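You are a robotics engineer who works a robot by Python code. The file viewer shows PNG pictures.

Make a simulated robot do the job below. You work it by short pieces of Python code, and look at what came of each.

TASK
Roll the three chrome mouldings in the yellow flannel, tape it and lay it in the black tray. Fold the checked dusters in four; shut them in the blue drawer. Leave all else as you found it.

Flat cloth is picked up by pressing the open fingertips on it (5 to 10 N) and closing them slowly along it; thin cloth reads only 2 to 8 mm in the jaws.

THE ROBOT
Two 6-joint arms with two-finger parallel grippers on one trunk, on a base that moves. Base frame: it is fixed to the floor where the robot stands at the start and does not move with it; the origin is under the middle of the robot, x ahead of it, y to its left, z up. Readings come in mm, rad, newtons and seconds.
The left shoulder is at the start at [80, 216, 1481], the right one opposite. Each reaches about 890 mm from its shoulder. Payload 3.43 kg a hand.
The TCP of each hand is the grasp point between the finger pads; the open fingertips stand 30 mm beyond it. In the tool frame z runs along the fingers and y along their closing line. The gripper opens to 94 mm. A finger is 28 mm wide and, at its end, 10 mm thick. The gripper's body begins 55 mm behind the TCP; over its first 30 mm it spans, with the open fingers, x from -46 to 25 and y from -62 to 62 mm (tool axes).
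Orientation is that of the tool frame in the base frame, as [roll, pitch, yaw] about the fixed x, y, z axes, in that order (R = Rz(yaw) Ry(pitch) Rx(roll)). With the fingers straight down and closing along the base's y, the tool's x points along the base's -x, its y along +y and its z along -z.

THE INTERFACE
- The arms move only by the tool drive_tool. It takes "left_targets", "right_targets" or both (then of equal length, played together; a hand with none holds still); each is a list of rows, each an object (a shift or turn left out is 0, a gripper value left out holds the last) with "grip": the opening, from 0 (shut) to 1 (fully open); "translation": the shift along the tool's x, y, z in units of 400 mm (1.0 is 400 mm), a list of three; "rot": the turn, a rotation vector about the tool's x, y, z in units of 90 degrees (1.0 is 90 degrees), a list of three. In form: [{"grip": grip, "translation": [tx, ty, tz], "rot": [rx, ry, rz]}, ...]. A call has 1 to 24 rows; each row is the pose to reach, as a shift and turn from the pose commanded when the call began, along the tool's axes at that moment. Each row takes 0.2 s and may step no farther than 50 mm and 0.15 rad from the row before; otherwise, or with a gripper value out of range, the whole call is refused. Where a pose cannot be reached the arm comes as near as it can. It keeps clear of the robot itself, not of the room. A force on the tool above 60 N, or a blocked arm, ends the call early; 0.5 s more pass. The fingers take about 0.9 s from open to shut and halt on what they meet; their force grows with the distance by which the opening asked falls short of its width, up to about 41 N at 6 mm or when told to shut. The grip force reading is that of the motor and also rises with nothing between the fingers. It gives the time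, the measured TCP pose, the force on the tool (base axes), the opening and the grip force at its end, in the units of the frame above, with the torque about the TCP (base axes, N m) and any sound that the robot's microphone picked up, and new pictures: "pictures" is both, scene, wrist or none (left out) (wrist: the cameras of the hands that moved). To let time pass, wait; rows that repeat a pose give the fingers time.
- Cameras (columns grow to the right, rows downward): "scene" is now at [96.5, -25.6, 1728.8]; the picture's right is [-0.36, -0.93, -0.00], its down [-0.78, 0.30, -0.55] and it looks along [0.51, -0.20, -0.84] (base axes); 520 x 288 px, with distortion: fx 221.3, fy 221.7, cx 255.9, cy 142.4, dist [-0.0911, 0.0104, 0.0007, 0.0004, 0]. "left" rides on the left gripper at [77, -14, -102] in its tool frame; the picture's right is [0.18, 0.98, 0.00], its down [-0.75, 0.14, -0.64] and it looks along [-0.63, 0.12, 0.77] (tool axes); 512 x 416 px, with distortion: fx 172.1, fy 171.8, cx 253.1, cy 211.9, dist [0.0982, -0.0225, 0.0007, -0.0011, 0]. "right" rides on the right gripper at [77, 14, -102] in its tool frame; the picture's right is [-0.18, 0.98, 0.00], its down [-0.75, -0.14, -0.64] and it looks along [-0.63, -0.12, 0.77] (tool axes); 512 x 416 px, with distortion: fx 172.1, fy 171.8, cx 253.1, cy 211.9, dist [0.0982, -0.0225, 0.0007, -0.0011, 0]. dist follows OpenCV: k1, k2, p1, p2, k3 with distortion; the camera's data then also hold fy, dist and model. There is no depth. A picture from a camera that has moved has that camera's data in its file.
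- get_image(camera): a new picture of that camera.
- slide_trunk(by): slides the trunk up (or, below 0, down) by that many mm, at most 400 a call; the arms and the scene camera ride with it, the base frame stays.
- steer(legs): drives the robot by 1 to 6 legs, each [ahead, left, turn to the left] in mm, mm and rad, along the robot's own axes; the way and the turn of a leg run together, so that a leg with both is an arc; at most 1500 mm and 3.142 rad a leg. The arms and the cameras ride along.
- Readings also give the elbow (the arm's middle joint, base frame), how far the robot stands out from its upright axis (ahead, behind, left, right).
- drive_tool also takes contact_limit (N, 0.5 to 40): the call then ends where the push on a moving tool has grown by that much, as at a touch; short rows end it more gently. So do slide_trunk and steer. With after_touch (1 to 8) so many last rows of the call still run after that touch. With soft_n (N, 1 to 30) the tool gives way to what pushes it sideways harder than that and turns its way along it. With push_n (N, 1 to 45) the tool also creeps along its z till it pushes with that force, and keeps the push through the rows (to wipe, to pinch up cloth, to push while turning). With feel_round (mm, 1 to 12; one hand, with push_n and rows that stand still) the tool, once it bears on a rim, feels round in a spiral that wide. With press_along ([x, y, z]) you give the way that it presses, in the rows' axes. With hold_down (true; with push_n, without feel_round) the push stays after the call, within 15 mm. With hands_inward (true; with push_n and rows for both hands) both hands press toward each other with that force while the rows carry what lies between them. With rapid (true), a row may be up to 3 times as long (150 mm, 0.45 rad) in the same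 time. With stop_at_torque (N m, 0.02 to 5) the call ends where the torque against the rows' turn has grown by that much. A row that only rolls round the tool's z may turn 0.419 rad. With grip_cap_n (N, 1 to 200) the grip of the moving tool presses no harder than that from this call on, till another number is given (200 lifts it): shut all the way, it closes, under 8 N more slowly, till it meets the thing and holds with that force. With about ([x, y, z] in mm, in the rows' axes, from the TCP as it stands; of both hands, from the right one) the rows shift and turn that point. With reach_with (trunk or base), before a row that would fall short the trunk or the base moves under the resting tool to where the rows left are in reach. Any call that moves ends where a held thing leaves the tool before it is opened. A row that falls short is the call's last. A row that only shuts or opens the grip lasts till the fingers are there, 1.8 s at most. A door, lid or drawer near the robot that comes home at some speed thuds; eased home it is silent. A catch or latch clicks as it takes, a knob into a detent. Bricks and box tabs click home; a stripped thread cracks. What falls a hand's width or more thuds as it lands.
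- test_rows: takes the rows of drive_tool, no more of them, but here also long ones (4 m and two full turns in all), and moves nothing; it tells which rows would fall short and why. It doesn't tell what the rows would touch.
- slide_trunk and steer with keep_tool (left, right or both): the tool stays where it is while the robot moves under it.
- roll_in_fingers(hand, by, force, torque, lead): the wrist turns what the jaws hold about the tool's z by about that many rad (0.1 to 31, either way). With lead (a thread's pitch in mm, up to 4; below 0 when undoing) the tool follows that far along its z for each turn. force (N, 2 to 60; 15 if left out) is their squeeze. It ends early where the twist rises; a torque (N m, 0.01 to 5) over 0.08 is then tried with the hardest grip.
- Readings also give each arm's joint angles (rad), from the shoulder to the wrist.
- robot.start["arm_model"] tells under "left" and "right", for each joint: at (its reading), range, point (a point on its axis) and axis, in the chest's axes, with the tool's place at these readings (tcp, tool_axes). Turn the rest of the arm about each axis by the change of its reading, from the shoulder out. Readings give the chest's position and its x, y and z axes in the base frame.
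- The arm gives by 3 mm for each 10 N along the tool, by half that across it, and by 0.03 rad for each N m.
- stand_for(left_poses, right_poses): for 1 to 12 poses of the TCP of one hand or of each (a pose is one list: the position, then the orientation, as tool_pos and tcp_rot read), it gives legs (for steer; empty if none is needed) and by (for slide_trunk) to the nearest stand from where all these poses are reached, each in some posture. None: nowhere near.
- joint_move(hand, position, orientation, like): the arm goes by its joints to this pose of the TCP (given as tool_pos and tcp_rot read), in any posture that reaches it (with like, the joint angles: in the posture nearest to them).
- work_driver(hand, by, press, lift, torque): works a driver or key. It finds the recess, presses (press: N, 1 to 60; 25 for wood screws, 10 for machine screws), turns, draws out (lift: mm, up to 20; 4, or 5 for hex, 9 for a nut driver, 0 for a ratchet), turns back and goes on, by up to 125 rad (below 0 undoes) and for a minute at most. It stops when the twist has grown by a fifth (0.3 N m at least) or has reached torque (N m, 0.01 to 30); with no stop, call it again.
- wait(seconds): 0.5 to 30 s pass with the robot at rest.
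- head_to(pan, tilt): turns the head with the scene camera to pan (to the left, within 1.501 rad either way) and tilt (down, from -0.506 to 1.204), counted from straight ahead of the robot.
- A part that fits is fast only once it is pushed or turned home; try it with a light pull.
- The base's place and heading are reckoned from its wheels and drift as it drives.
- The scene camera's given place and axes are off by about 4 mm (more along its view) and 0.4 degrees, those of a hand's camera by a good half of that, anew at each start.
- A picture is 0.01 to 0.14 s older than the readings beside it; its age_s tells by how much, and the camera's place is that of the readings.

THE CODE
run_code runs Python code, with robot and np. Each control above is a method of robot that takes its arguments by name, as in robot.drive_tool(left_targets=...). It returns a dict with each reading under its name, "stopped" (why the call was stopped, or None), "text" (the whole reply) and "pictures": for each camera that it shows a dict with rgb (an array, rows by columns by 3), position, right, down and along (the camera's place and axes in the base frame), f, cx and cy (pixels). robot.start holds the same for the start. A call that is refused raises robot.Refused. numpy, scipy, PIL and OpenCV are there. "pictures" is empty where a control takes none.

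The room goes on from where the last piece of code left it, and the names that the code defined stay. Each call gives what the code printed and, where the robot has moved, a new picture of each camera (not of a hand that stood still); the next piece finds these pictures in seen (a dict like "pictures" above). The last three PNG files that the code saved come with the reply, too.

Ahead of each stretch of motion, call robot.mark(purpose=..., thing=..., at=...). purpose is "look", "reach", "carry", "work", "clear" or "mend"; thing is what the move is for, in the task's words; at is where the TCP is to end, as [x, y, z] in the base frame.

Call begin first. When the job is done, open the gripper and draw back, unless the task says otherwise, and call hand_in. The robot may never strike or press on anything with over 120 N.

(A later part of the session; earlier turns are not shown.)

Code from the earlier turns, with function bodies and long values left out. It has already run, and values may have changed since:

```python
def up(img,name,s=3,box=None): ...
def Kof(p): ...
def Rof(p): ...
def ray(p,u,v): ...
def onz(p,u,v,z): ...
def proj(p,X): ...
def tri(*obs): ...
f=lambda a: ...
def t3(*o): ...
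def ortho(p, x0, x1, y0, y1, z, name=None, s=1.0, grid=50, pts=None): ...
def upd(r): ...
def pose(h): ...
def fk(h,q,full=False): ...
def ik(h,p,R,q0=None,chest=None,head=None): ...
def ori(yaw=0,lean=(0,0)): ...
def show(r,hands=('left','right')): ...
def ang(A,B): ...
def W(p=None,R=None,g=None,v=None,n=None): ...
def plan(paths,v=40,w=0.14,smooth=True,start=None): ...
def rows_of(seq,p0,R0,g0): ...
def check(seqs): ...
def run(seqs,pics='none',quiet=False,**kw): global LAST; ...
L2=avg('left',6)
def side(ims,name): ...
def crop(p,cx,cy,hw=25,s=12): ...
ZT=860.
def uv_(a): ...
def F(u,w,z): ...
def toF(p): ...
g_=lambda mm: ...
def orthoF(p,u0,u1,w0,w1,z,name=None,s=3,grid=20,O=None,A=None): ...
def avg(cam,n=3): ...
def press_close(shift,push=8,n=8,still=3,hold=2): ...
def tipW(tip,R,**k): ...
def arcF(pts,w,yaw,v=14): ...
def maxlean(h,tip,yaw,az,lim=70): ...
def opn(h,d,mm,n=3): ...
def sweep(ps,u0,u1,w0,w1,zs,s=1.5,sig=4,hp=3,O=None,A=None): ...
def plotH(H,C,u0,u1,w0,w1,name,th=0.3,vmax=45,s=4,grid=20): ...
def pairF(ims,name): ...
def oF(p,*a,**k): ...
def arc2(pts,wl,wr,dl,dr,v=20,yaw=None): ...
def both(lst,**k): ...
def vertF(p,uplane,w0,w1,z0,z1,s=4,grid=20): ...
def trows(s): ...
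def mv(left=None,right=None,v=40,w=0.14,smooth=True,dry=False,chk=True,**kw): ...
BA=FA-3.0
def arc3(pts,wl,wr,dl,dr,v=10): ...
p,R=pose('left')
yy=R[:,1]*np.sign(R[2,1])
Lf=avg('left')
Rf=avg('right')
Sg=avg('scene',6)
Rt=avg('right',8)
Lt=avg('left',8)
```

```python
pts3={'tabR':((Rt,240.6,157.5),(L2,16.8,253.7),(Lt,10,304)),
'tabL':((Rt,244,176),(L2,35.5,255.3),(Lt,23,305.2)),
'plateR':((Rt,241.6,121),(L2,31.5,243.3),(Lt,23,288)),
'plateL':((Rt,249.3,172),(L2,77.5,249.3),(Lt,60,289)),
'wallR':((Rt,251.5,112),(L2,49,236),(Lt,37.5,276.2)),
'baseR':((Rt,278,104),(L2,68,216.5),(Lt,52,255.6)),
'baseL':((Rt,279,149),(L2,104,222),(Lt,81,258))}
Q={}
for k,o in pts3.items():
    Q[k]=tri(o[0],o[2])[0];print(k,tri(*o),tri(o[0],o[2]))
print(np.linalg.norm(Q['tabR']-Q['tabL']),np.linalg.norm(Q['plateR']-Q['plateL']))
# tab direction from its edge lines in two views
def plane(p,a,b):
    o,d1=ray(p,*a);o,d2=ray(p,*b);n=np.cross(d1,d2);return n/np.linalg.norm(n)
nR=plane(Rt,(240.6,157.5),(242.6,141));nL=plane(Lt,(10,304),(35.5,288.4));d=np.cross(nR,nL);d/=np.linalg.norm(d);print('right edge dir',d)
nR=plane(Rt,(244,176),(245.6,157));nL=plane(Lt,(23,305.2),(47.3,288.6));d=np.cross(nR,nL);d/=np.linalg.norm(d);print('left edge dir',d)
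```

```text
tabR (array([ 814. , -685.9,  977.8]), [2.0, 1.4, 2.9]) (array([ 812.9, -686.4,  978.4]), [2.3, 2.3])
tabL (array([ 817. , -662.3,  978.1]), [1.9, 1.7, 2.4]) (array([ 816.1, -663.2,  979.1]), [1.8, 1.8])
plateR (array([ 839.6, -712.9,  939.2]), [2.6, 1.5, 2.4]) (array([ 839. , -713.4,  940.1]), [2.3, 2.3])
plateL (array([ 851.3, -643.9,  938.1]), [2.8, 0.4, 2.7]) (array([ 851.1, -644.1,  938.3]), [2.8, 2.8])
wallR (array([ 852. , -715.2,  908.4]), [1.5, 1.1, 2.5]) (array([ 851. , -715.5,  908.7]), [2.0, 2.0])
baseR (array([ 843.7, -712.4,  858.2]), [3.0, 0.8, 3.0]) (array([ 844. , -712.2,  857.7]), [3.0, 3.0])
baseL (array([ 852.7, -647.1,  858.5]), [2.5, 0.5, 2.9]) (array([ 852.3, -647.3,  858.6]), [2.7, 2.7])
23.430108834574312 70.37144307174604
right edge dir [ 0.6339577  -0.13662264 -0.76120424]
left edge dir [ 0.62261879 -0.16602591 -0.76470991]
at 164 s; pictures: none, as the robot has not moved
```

```python
TT=np.array([815.,-675,978.]);RT=ori(90-9.5,(39.6,-9.5));dT=RT[:,2];print(dT)
mv(right=[W(TT-40*dT,RT,g_(26)),W(TT)],dry=True)
r=mv(right=[W(TT-42*dT,RT,g_(26))],v=25)
Rt2=avg('right',6);Lt2=avg('left',4)
side([crop(Rt2,250,160,50,10)],'r.png');side([crop(Lt2,45,295,45,10)],'l.png')
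print(proj(Rt2,[Q['tabR'],Q['tabL'],Q['plateR'],Q['plateL']]))
```

```text
[ 0.6286821  -0.1052053  -0.77051324]
every row is in reach
check right 4 rows; bad [] max joint step 0.16 end q [0.24, 0.61, 0.0, 0.85, 0.12, -0.78, -1.76]
t 165.1 stopped: None
  right [786.6, -670.4, 1010.9] [-2.45, 0.005, -1.738] F [-1.2, -1.5, 5.0] open 25.9 gf 0.0 q [0.25, 0.49, 0.0, 1.16, 0.11, -0.97, -1.74]
  >> right joints allow a turn about the tool's z of: [4.712, -1.222]
[[248.49105538 164.02212486]
 [253.52179984 186.88391644]
 [245.86490579 121.54584904]
 [258.385048   181.47134052]]
at 165 s; pictures: scene, right, r.png, l.png
```

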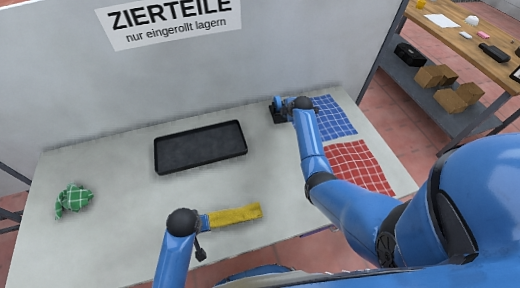

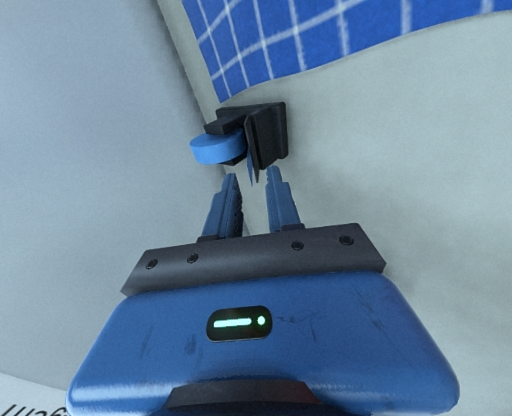

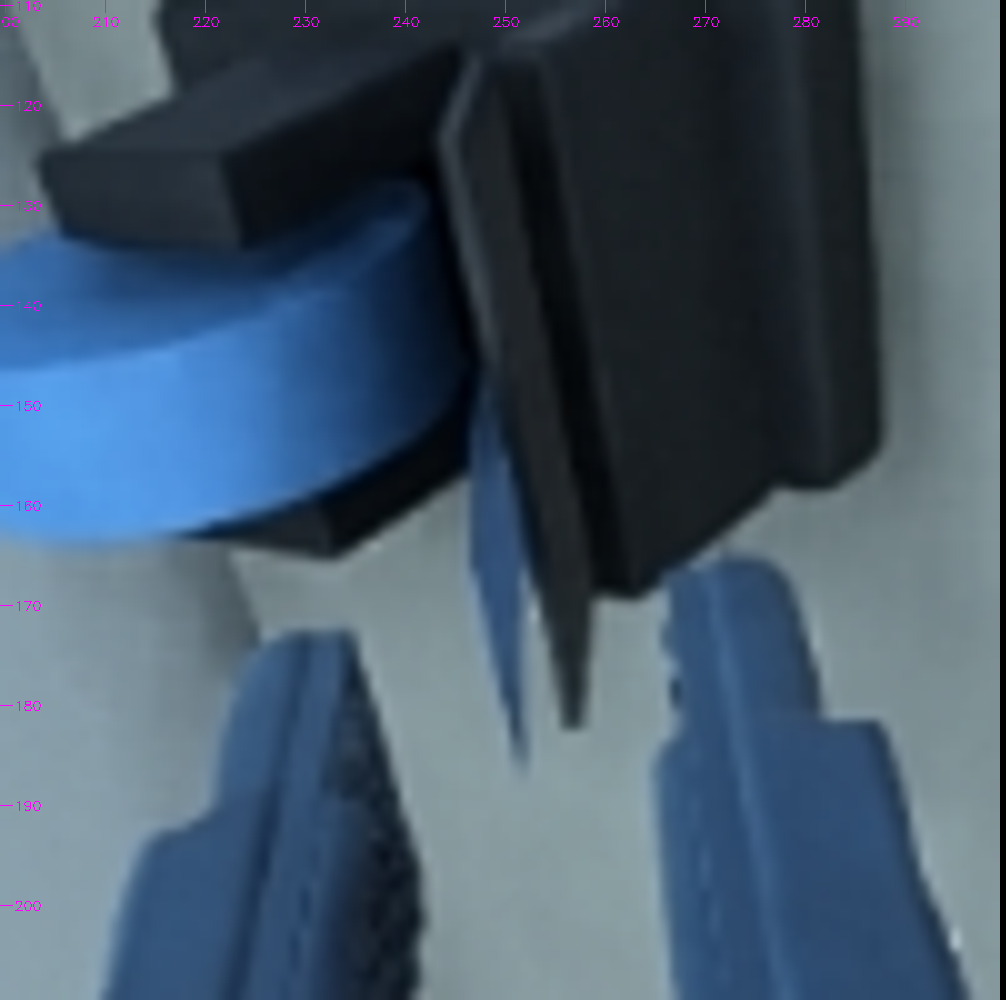

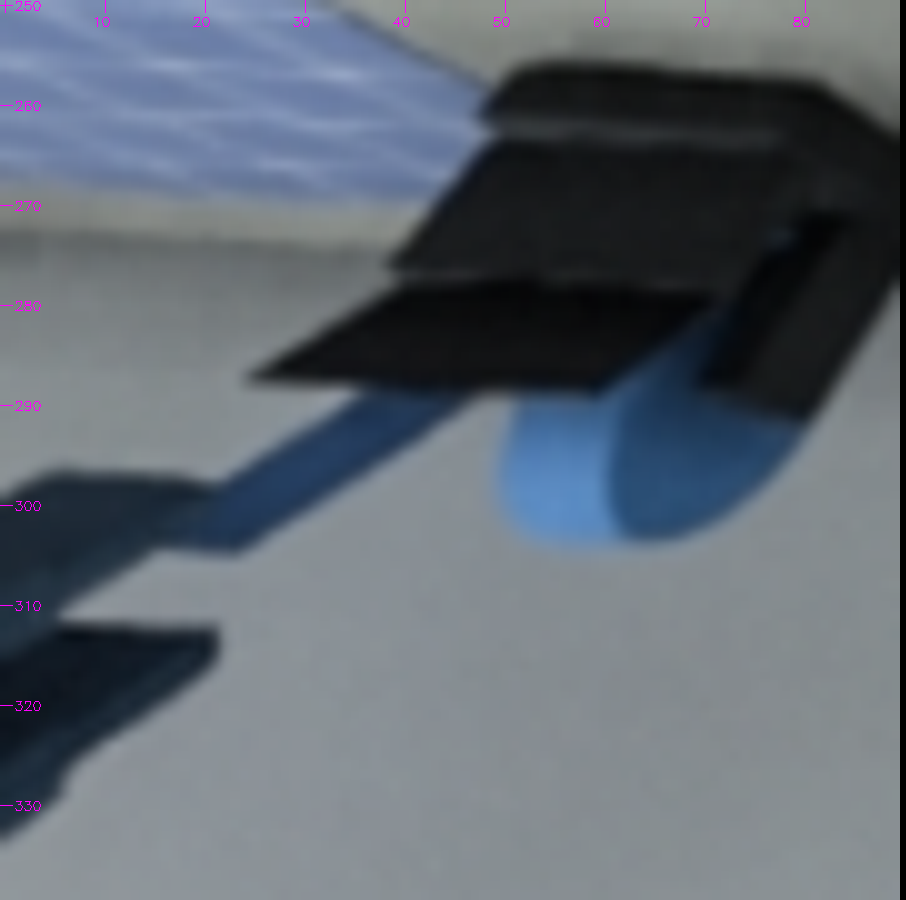

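```python
TT2=TT-1.7*RT[:,1]
r=mv(right=[W(TT2-4*dT,RT,g_(18),v=13),W(g=0,n=3),W(n=2)],smooth=False)
Rt3=avg('right',4);Lt3=avg('left',4)
side([crop(Rt3,250,150,50,9),crop(Lt3,50,295,50,9)],'r.png')
```

```text
t 168.0 stopped: None
  right [815.4, -674.7, 981.5] [-2.452, -0.004, -1.738] F [0.7, -1.6, 3.3] open 5.1 gf 41.2 q [0.24, 0.61, 0.0, 0.87, 0.11, -0.8, -1.75]
  >> right joints allow a turn about the tool's z of: [4.712, -1.222]
at 168 s; pictures: scene, right, r.png
```

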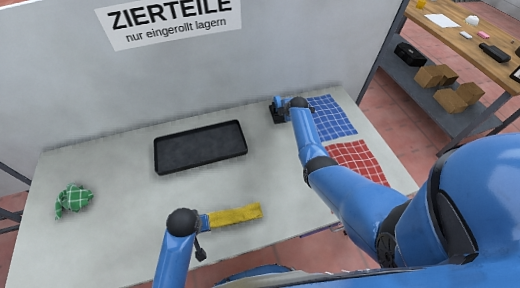

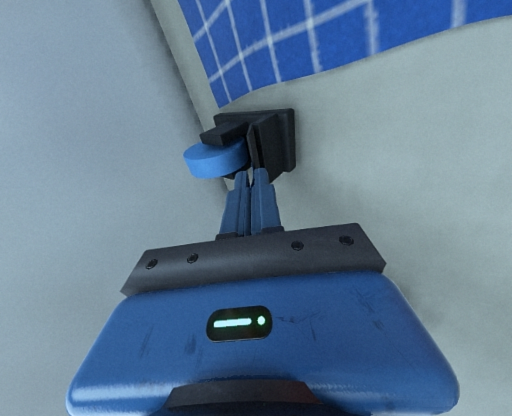

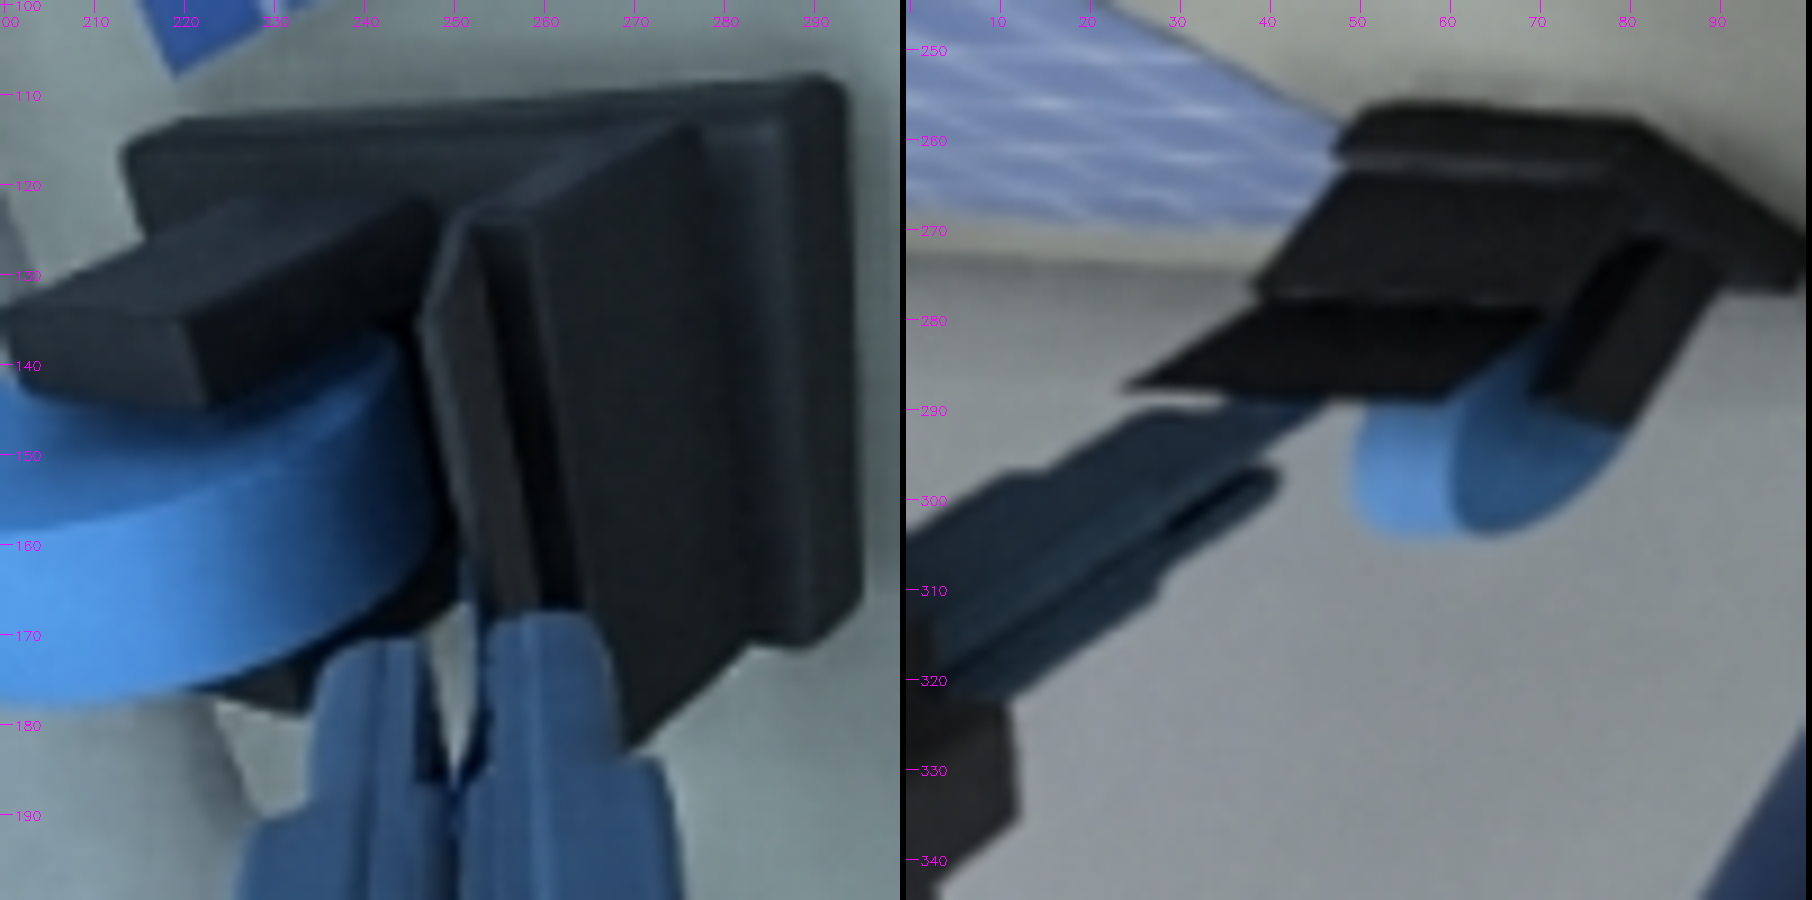

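```python
robot.mark(purpose='work',thing='tape, draw it from the dispenser',at=(TT2-50*dT).tolist())
p,R=pose('right')
r=mv(right=[W(p-35*dT,v=5)],contact_limit=12)
Rt3=avg('right',4);Lt3=avg('left',4)
side([crop(Rt3,250,150,50,9),crop(Lt3,50,295,50,9)],'r.png')
```

```text
t 169.4 stopped: stopped in row 4 (right hand): the force on the tool changed by as much as was asked; the commanded pose now lies on the row's line, as far along as the tool got
  right [809.3, -673.3, 987.0] [-2.454, -0.002, -1.738] F [-1.3, -0.5, 2.7] open 5.1 gf 40.7 q [0.24, 0.58, 0.0, 0.94, 0.11, -0.84, -1.74]
  >> right joints allow a turn about the tool's z of: [4.712, -1.222] | stopped in row 4 (right hand): the force on the tool changed by as much as was asked; the commanded pose now lies on the row's line, as far along as the tool got
at 170 s; pictures: scene, right, r.png
```

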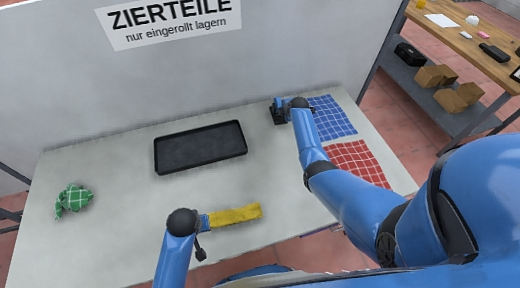

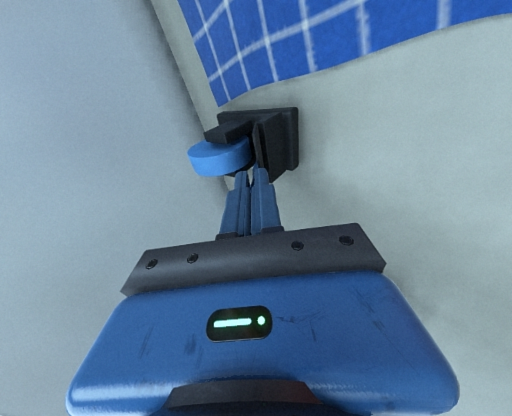

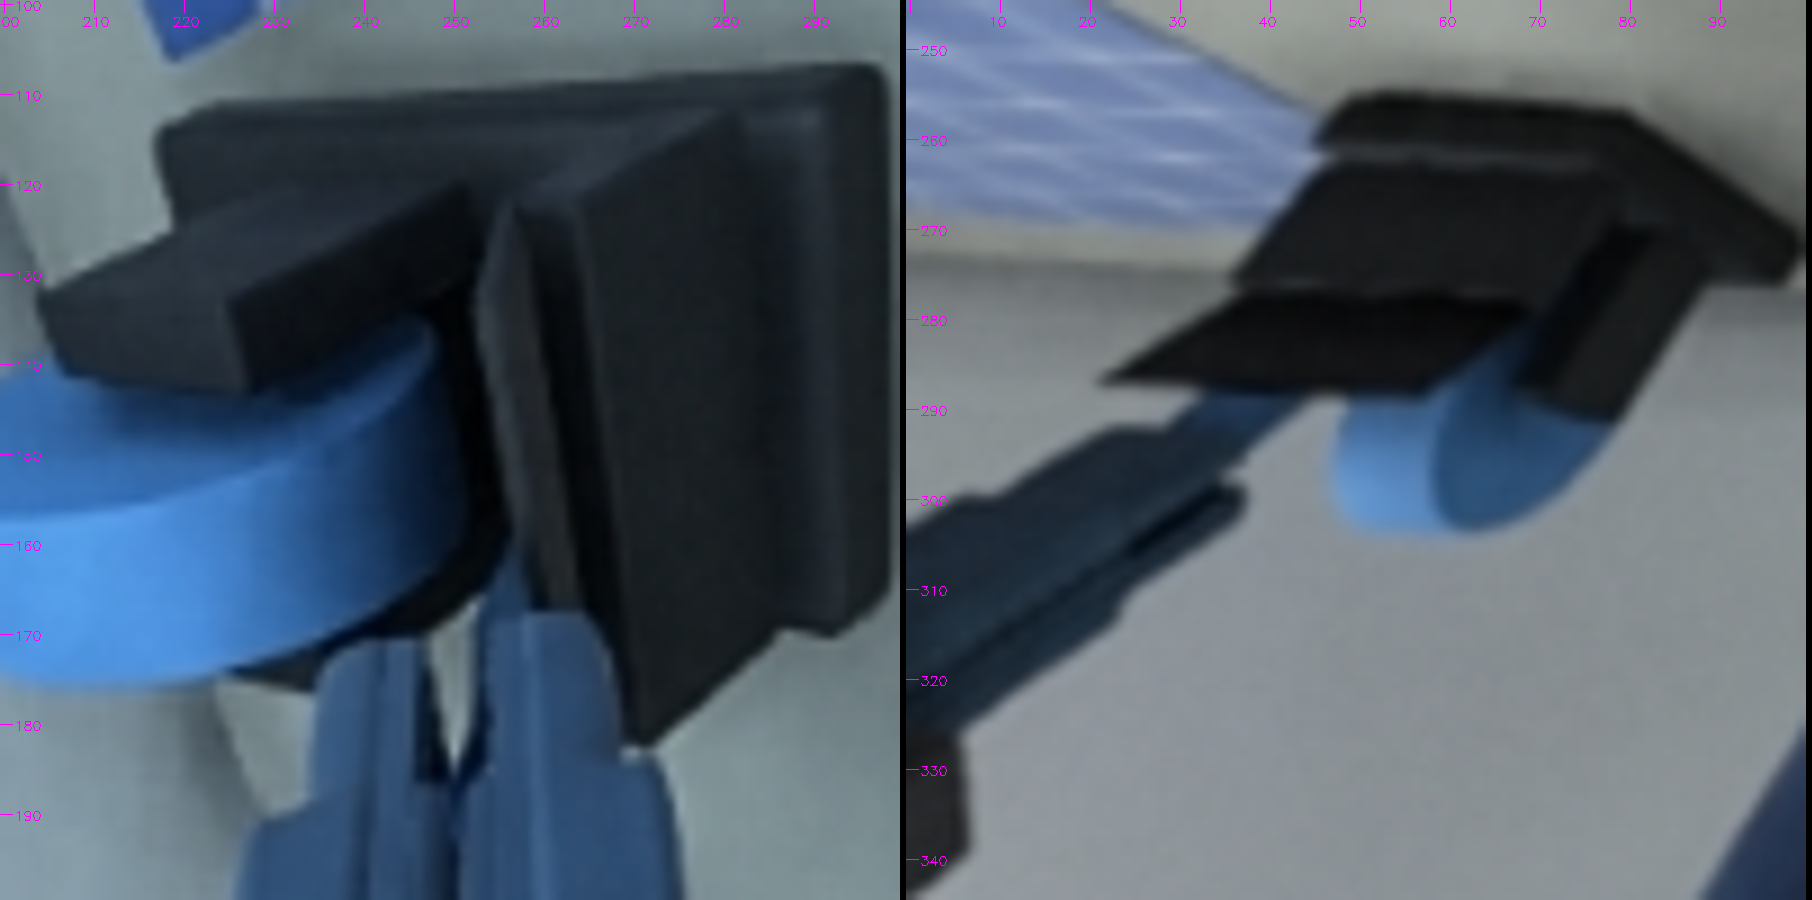

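```python
side([crop(Rt3,232,150,55,9)],'r.png')
side([crop(avg('scene',8),283,108,22,20)],'s.png')
fd=np.array([np.cos(np.radians(-9.5)),np.sin(np.radians(-9.5)),0]);fw=np.array([-fd[1],fd[0],0]);E0=np.array([845.,-679,939])
def onplane(p,u,v,w):
    o,d=ray(p,u,v);X=o+d*((w-(o-E0)@fw)/(d@fw));return np.round([(X-E0)@fd,X[2]],1)
print('roll left face (L2)',[onplane(L2,u,v,12) for u,v in ((74,280),(69.5,276),(68.5,270),(71,261),(76,252),(83,277),(89.5,269))])
print('roll left face (Lt3)',[onplane(Lt3,u,v,12) for u,v in ((62,303.5),(59,301),(58.3,296),(59.5,290),(70,301),(77,292))])
print('roll right face (Rt3)',[onplane(Rt3,u,v,-12) for u,v in ((200,157.5),(215,156),(232,150),(244,142),(247.5,137))])
print('plate',onplane(Rt3,253,133,-35),onplane(Rt3,257.5,122,-35),onplane(Rt3,270.5,182,35), onplane(Rt,241.6,121,-35),onplane(Rt,245.5,113,-35))
p,R=pose('right');t=p+30*R[:,2];print('tip',(t-E0)@fd,t[2])
```

```text
roll left face (L2) [array([102.8, 949.8]), array([ 80.3, 952.8]), array([ 63.5, 948.7]), array([ 48.6, 936.7]), array([ 39.5, 920.5]), array([122.7, 931.9]), array([121.8, 911.7])]
roll left face (Lt3) [array([ 75.5, 954.8]), array([ 58.9, 951.9]), array([ 44.9, 942.9]), array([ 35. , 930.8]), array([ 99.6, 944.4]), array([104.3, 920. ])]
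roll right face (Rt3) [array([ 57.6, 960.2]), array([ 42.2, 951.7]), array([ 34. , 933.8]), array([ 36.1, 911.5]), array([ 43.3, 896.9])]
plate [-11.5 945.9] [  5.  919.1] [  6.3 910.2] [ -2.2 944.8] [ 15.4 919.2]
tip -17.110890214054283 963.8167620402169
at 170 s; pictures: r.png, s.png
```

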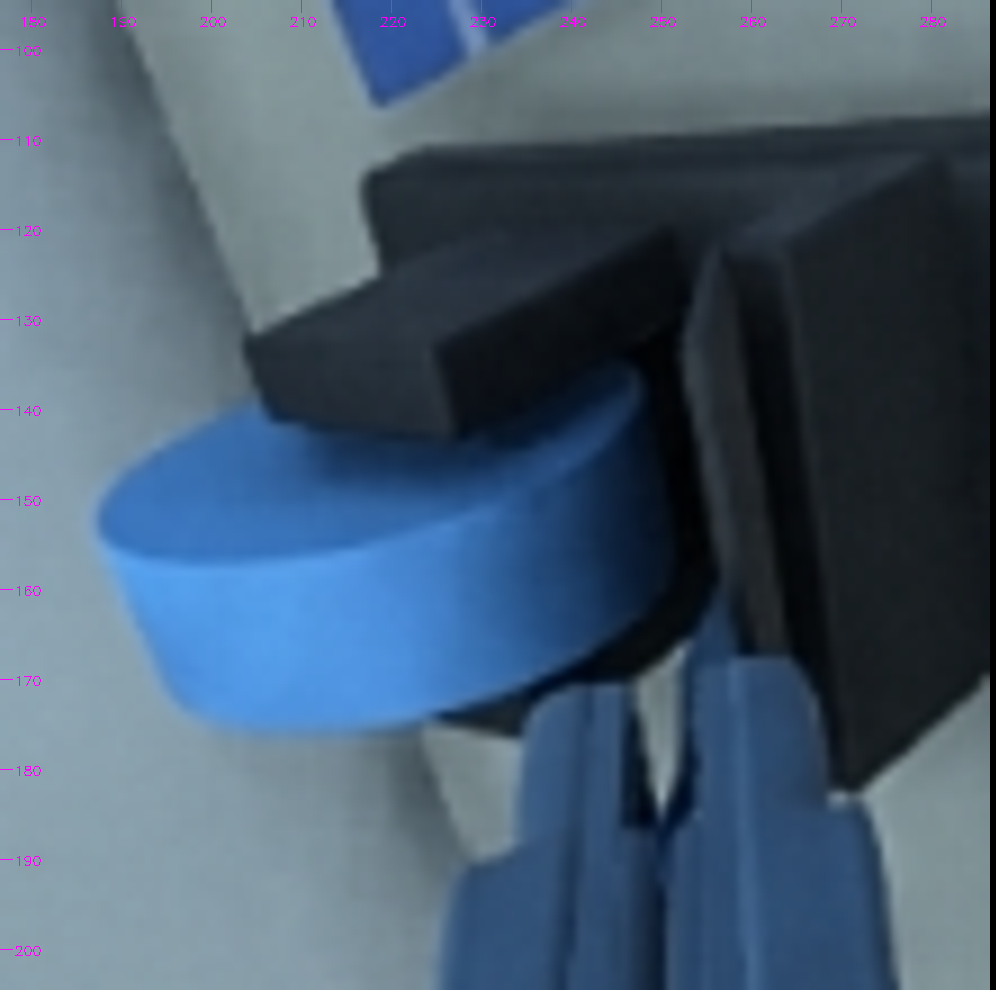

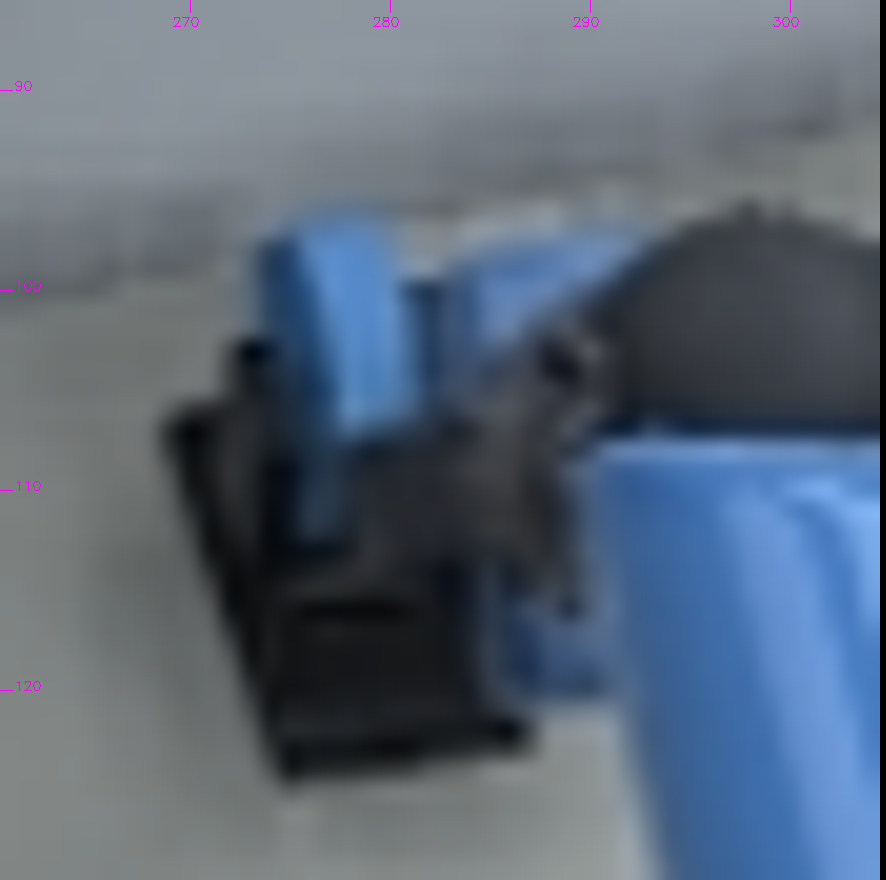

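```python
robot.mark(purpose='work',thing='tape, peel it off the dispenser',at=[845,-679,992])
p0,R=pose('right');t0=p0+30*R[:,2];w0=(t0-E0)@fw
def tipD(f_,z): X=E0+f_*fd+w0*fw;X[2]=z;return X
path=[(-7,965.5),(3,964.5),(12,966),(20,969)]
r=mv(right=[tipW(tipD(*q),RT,v=5) for q in path],contact_limit=11)
Rt3=avg('right',3);Lt3=avg('left',3)
side([crop(Rt3,250,150,50,9),crop(Lt3,50,295,50,9)],'r.png')
p,R=pose('right');t=p+30*R[:,2];print('tip',(t-E0)@fd,t[2])
```

```text
t 172.9 stopped: None
  right [846.1, -680.5, 993.6] [-2.443, -0.004, -1.737] F [-0.8, 0.1, 2.8] open 5.1 gf 40.7 q [0.23, 0.75, 0.0, 0.65, 0.12, -0.71, -1.76]
  >> right joints allow a turn about the tool's z of: [4.712, -1.222]
tip 20.626667081920317 970.6277417692164
at 173 s; pictures: scene, right, r.png
```

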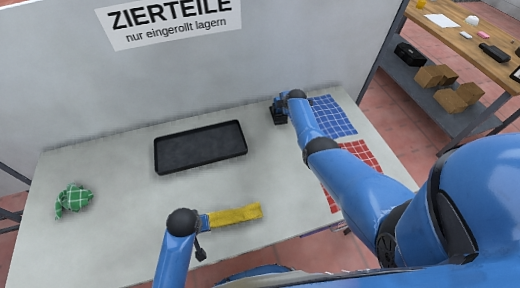

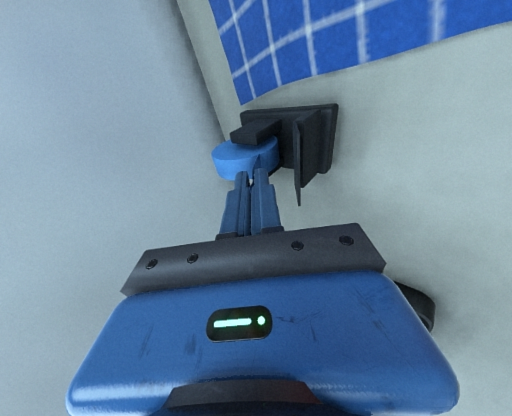

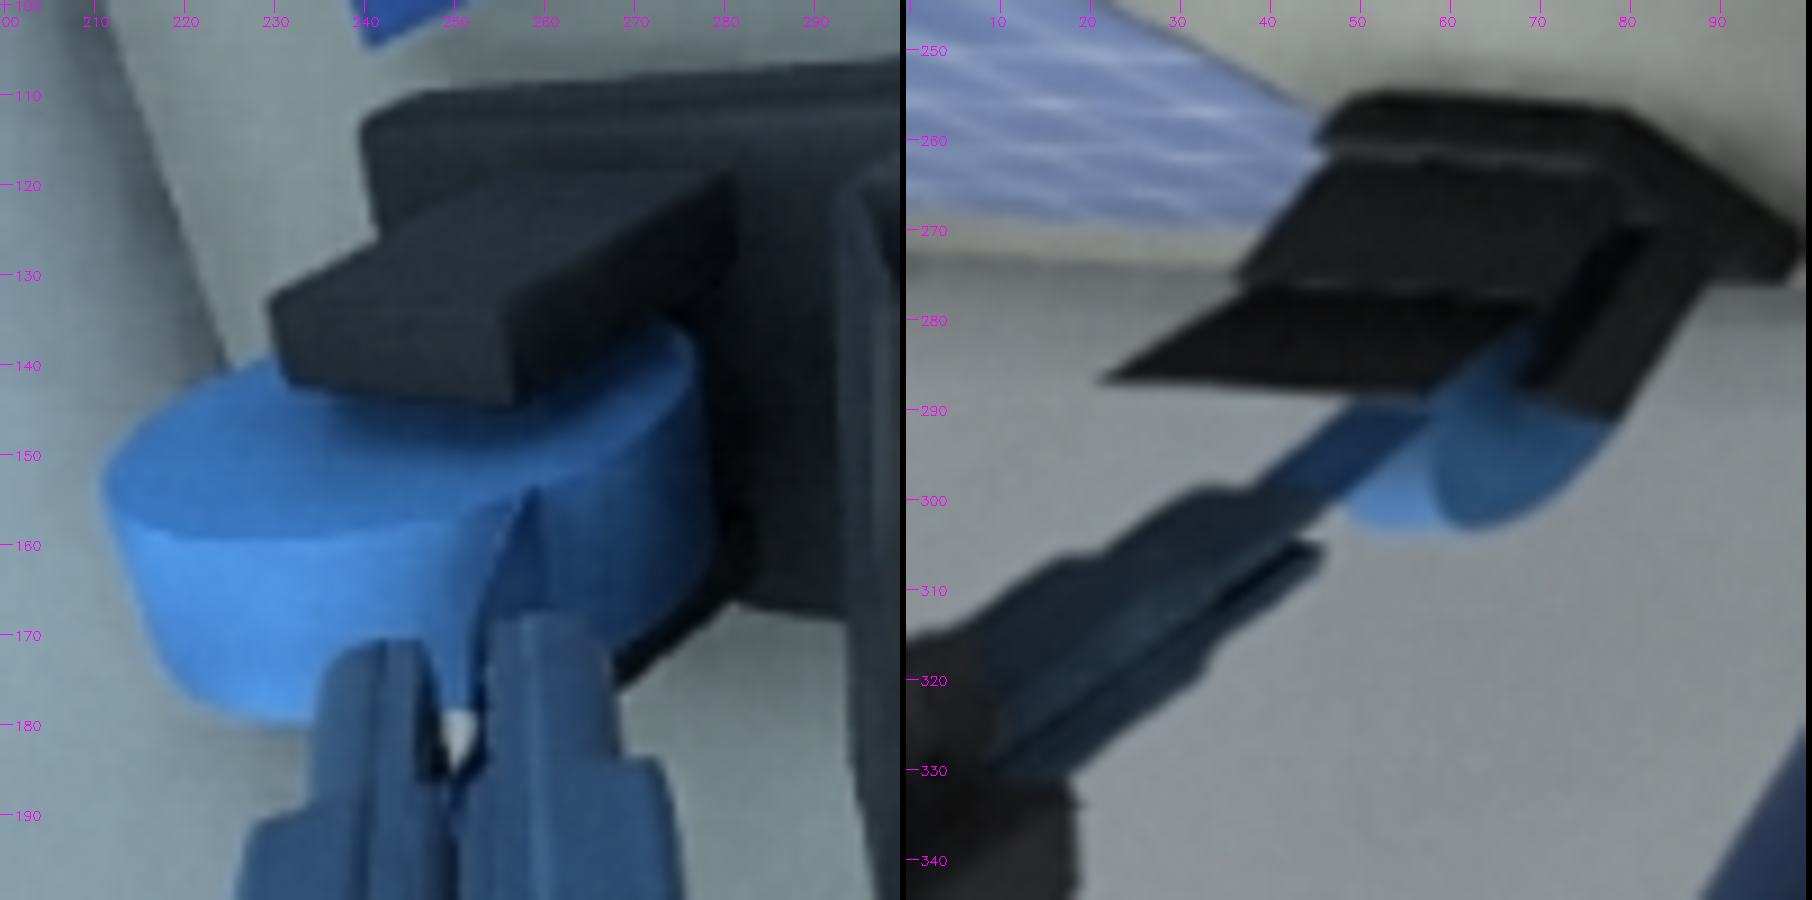

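```python
robot.mark(purpose='carry',thing='tape',at=F(40,-30,985).tolist())
p,R=pose('right')
RA=ori(90+BA,(42,BA))
r=mv(right=[W(p-30*dT+[-2,0,2],v=12),W(p-75*dT+[-12,0,-4],v=25),W([640,-540,1020],RA),tipW(F(95,-75,ZT+105),RA)],
     left=[W(),W(),W(),tipW(F(100,130,ZT+75),ori(BA,(6,BA)),g=g_(6))])
Lf=avg('left');Rf=avg('right');Sg=avg('scene',6)
up(np.ascontiguousarray(Lf['rgb'][::-1,::-1]),'l.png',3.5,(100,150,512,400));up(Rf['rgb'],'r.png',5,(150,80,400,260));up(Sg['rgb'],'s.png',9,(160,170,300,250))
```

```text
t 177.3 stopped: None
  left [482.0, -137.0, 965.1] [-3.142, 0.11, 3.014] F [-0.1, -0.8, 0.5] open 13.4 gf 0.1 q [-0.2, -0.19, 0.0, 2.04, -0.02, -1.74, 0.13]
  right [443.9, -340.0, 989.5] [-2.412, 0.005, -1.7] F [0.3, -0.2, 3.9] open 5.1 gf 40.6 q [-0.91, -0.36, 0.0, 2.09, -0.61, -1.31, -0.56]
  >> left joints allow a turn about the tool's z of: [3.142, -2.793] | right joints allow a turn about the tool's z of: [3.491, -2.443]
at 178 s; pictures: scene, right, left, l.png, r.png, s.png
```

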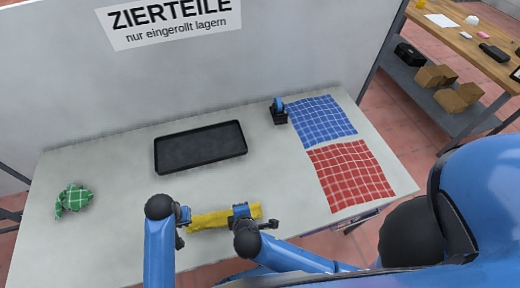

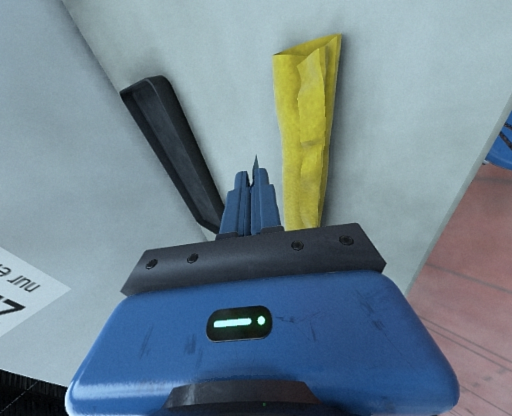

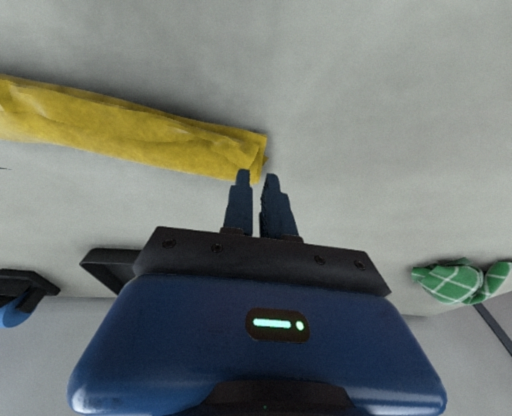

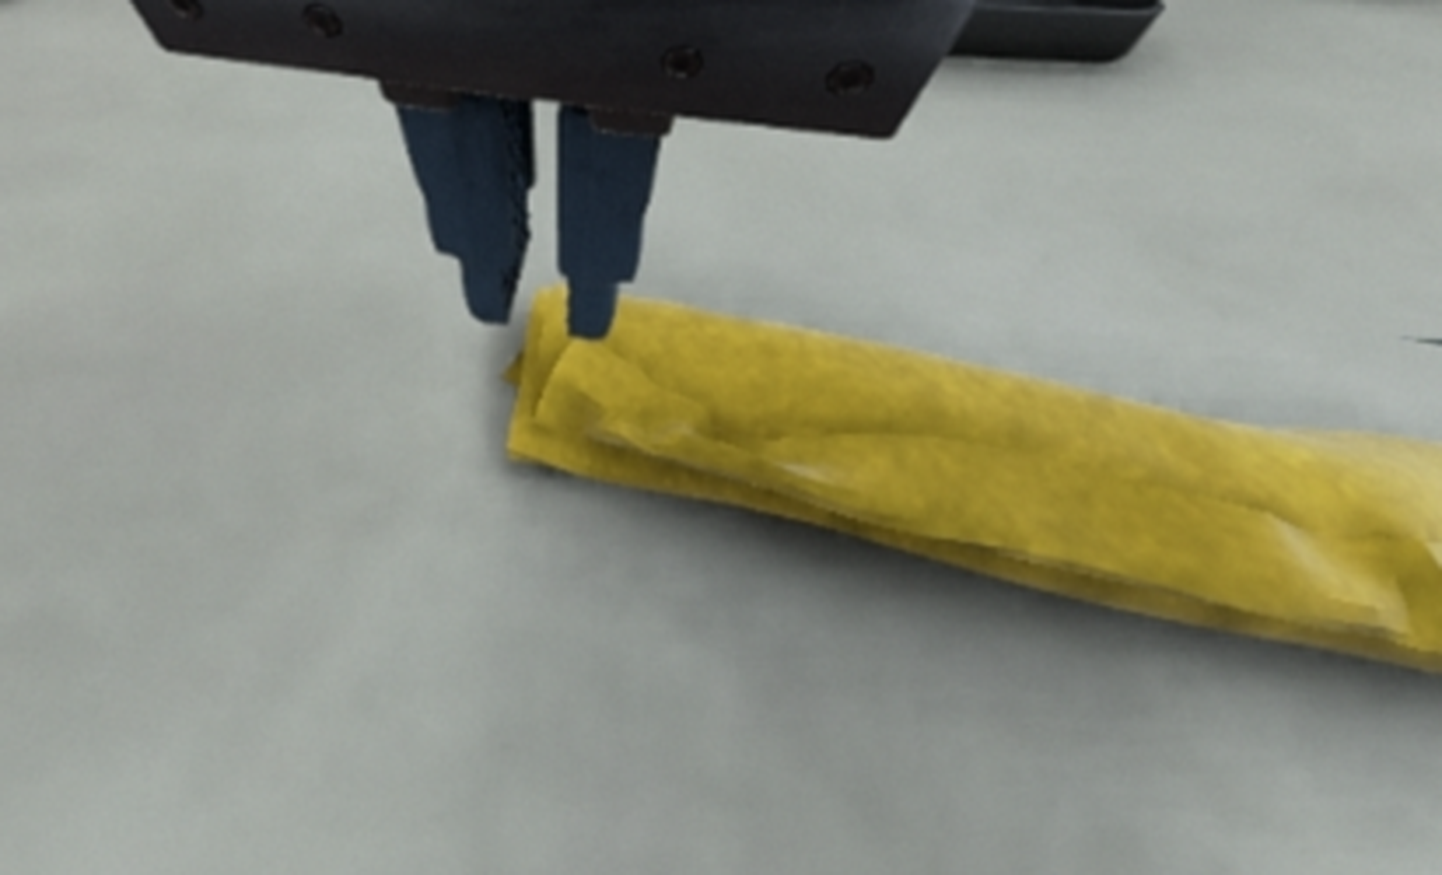

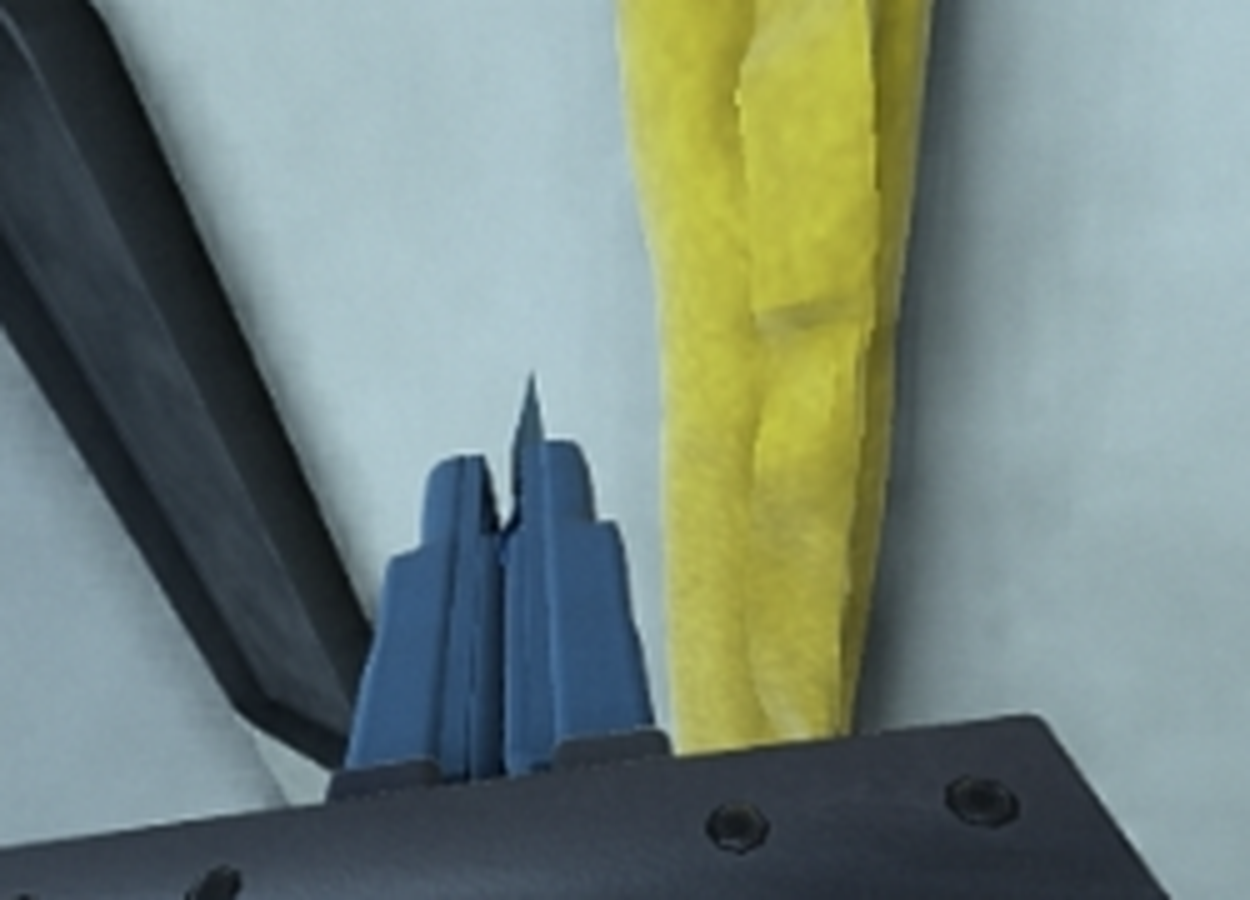

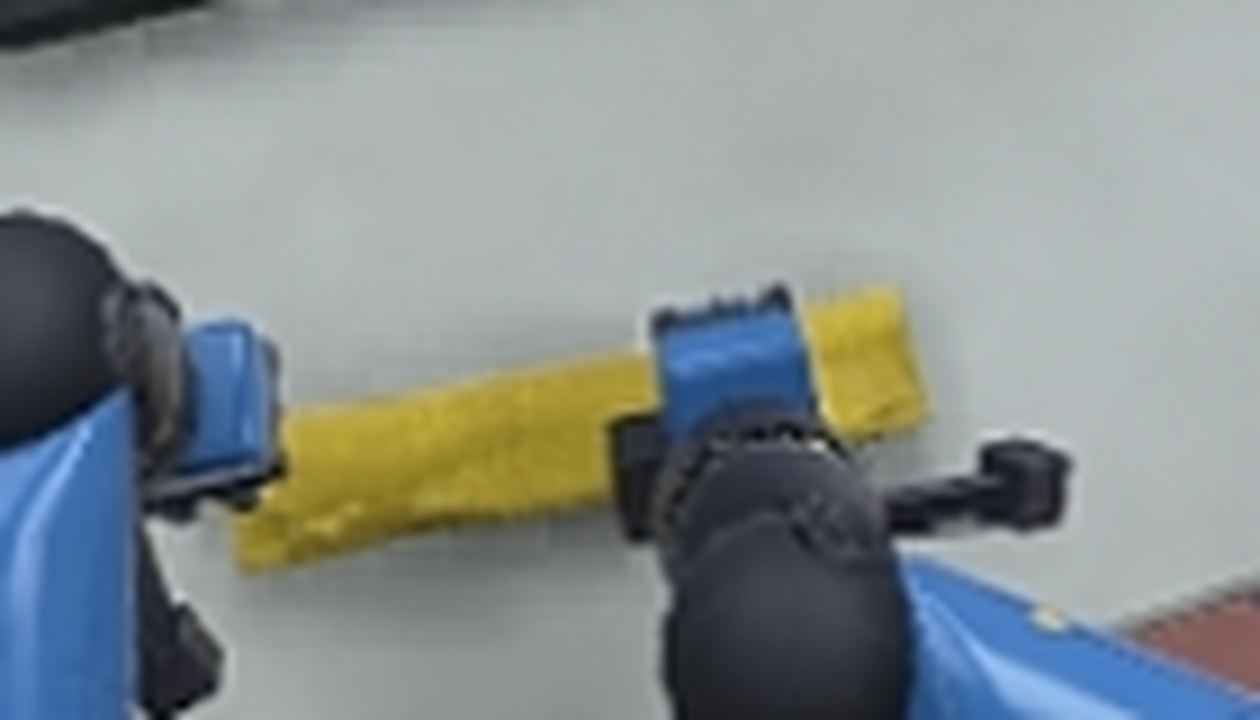

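```python
p,R=pose('right');o,d=ray(Rf,256.3,154);ot=R.T@(o-p);dt=R.T@d
print('tape corner (tool)',ot+dt*(12-ot[0])/dt[0])
X,e=tri((Rf,256.3,154),(Lf,10.5,169));print(R.T@(X-p),e)
print('cams',toF(Lf['position']),toF(Rf['position']),toF(Sg['position']),toF(Lt['position']))
Lf=avg('left',8);Rf=avg('right',8);Sg=avg('scene',10)
side([oF(q,40,150,-60,70,880,s=4.5,grid=10) for q in (Lf,Rf,Lt)],'o.png')
side([oF(Sg,40,150,-60,100,880,s=4.5,grid=10)],'s.png')
```

```text
tape corner (tool) [12.          5.87547948 61.2091751 ]
[ 2.56154038  5.5474054  85.30506904] [1.0, 1.0]
cams [   6.5  116.9 1057.8] [  -9.3 -147.4 1055.4] [-181.5  -53.7 1731.8] [ -35.5   62.7 1051.9]
at 178 s; pictures: o.png, s.png
```

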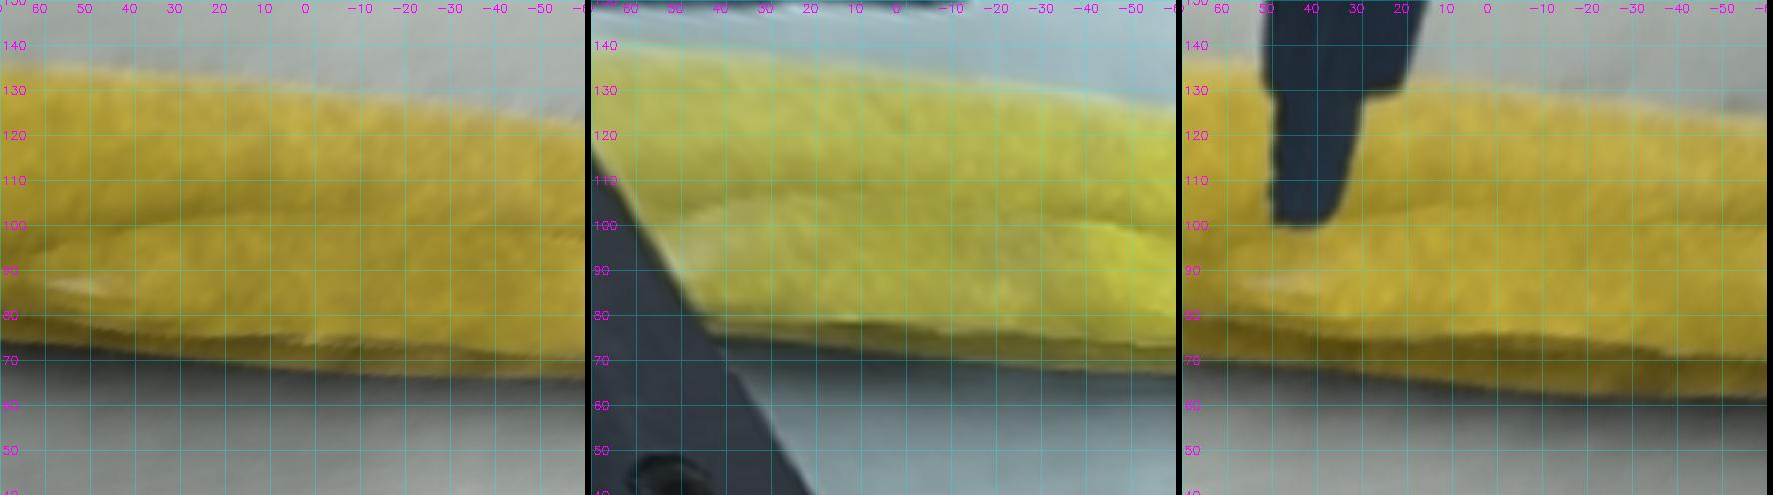

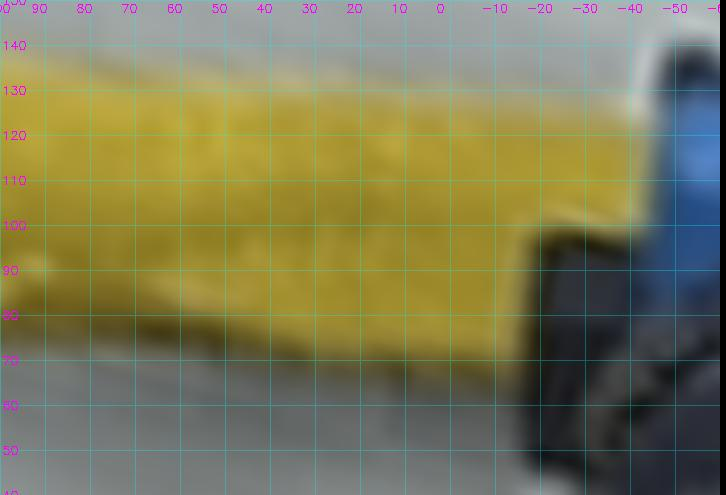

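```python
p,R=pose('right');o,d=ray(Lf,10.5,169);ot=R.T@(o-p);dt=R.T@d
print('left-seen corner',ot+dt*(-12-ot[0])/dt[0], ot+dt*(-15-ot[0])/dt[0])
side([crop(Lf,20,170,20,14)],'l.png')
WT=-20
for le in (50,55,60):
    RA=ori(90+BA,(le,BA))
    print(le);mv(right=[tipW(F(82,WT,ZT+70),RA),tipW(F(74,WT,ZT+42),RA)],dry=True)
RA=ori(90+BA,(50,BA));RLp=ori(-172+BA,(6,BA+180))
mv(right=[W(),tipW(F(82,WT,ZT+70),RA),tipW(F(74,WT,ZT+42),RA),W()],left=[tipW(F(125,100,ZT+80),ori(-90+BA)),tipW(F(130,40,ZT+70),RLp),tipW(F(112,WT,ZT+55),RLp),tipW(F(108,WT,ZT+28),RLp)],dry=True)
```

```text
left-seen corner [-12.           6.81184737  71.03336589] [-15.           6.91301308  68.10169142]
50
right hand would fall short: row 2, 3 (row 2: the arm would meet the robot's body; short by 20.0 mm and 0.035 rad; no clear posture reaches the last pose from here; it does with the base 0.0 mm ahead and 100.0 to the left; it does with the tool turned by [0.035, 0.262, 0.0] rad about the base axes; with reach_with the robot looks for a place from which the rows are in reach)
check right 3 rows; bad [] max joint step 0.17 end q [-1.18, -0.26, 0.0, 1.73, -0.87, -1.26, -0.13]
55
right hand would fall short: row 2, 3 (row 2: the arm would meet the robot's body; short by 29.0 mm and 0.087 rad; no clear posture reaches the last pose from here; it does with the base 0.0 mm ahead and 100.0 to the left; it does with the tool turned by [0.122, 0.175, 0.157] rad about the base axes; with reach_with the robot looks for a place from which the rows are in reach)
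check right 3 rows; bad [] max joint step 0.22 end q [-1.23, -0.26, 0.0, 1.68, -0.98, -1.26, -0.03]
60
right hand would fall short: row 2, 3, 4 (row 2: the arm would meet the robot's body; short by 14.0 mm and 0.052 rad; no clear posture reaches the last pose from here; it does with the base 0.0 mm ahead and 100.0 to the left; it does with the tool turned by [0.07, 0.524, 0.0] rad about the base axes; with reach_with the robot looks for a place from which the rows are in reach)
check right 4 rows; bad [] max joint step 0.18 end q [-1.27, -0.25, 0.0, 1.62, -1.08, -1.27, 0.07]
right hand would fall short: row 19, 20, 21, 22, 23, 24 (row 19: the arm would meet the robot's body; short by 8.0 mm and 0.017 rad; no clear posture reaches the last pose from here; it does with the base 0.0 mm ahead and 100.0 to the left; it does with the tool turned by [0.035, 0.262, 0.0] rad about the base axes; with reach_with the robot looks for a place from which the rows are in reach)
check left 26 rows; bad [] max joint step 0.13 end q [-0.56, 0.11, 0.0, 1.57, 0.05, -1.77, -2.5]
check right 26 rows; bad [] max joint step 0.05 end q [-1.18, -0.26, 0.0, 1.73, -0.87, -1.26, -0.13]
at 178 s; pictures: scene, left, l.png
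```

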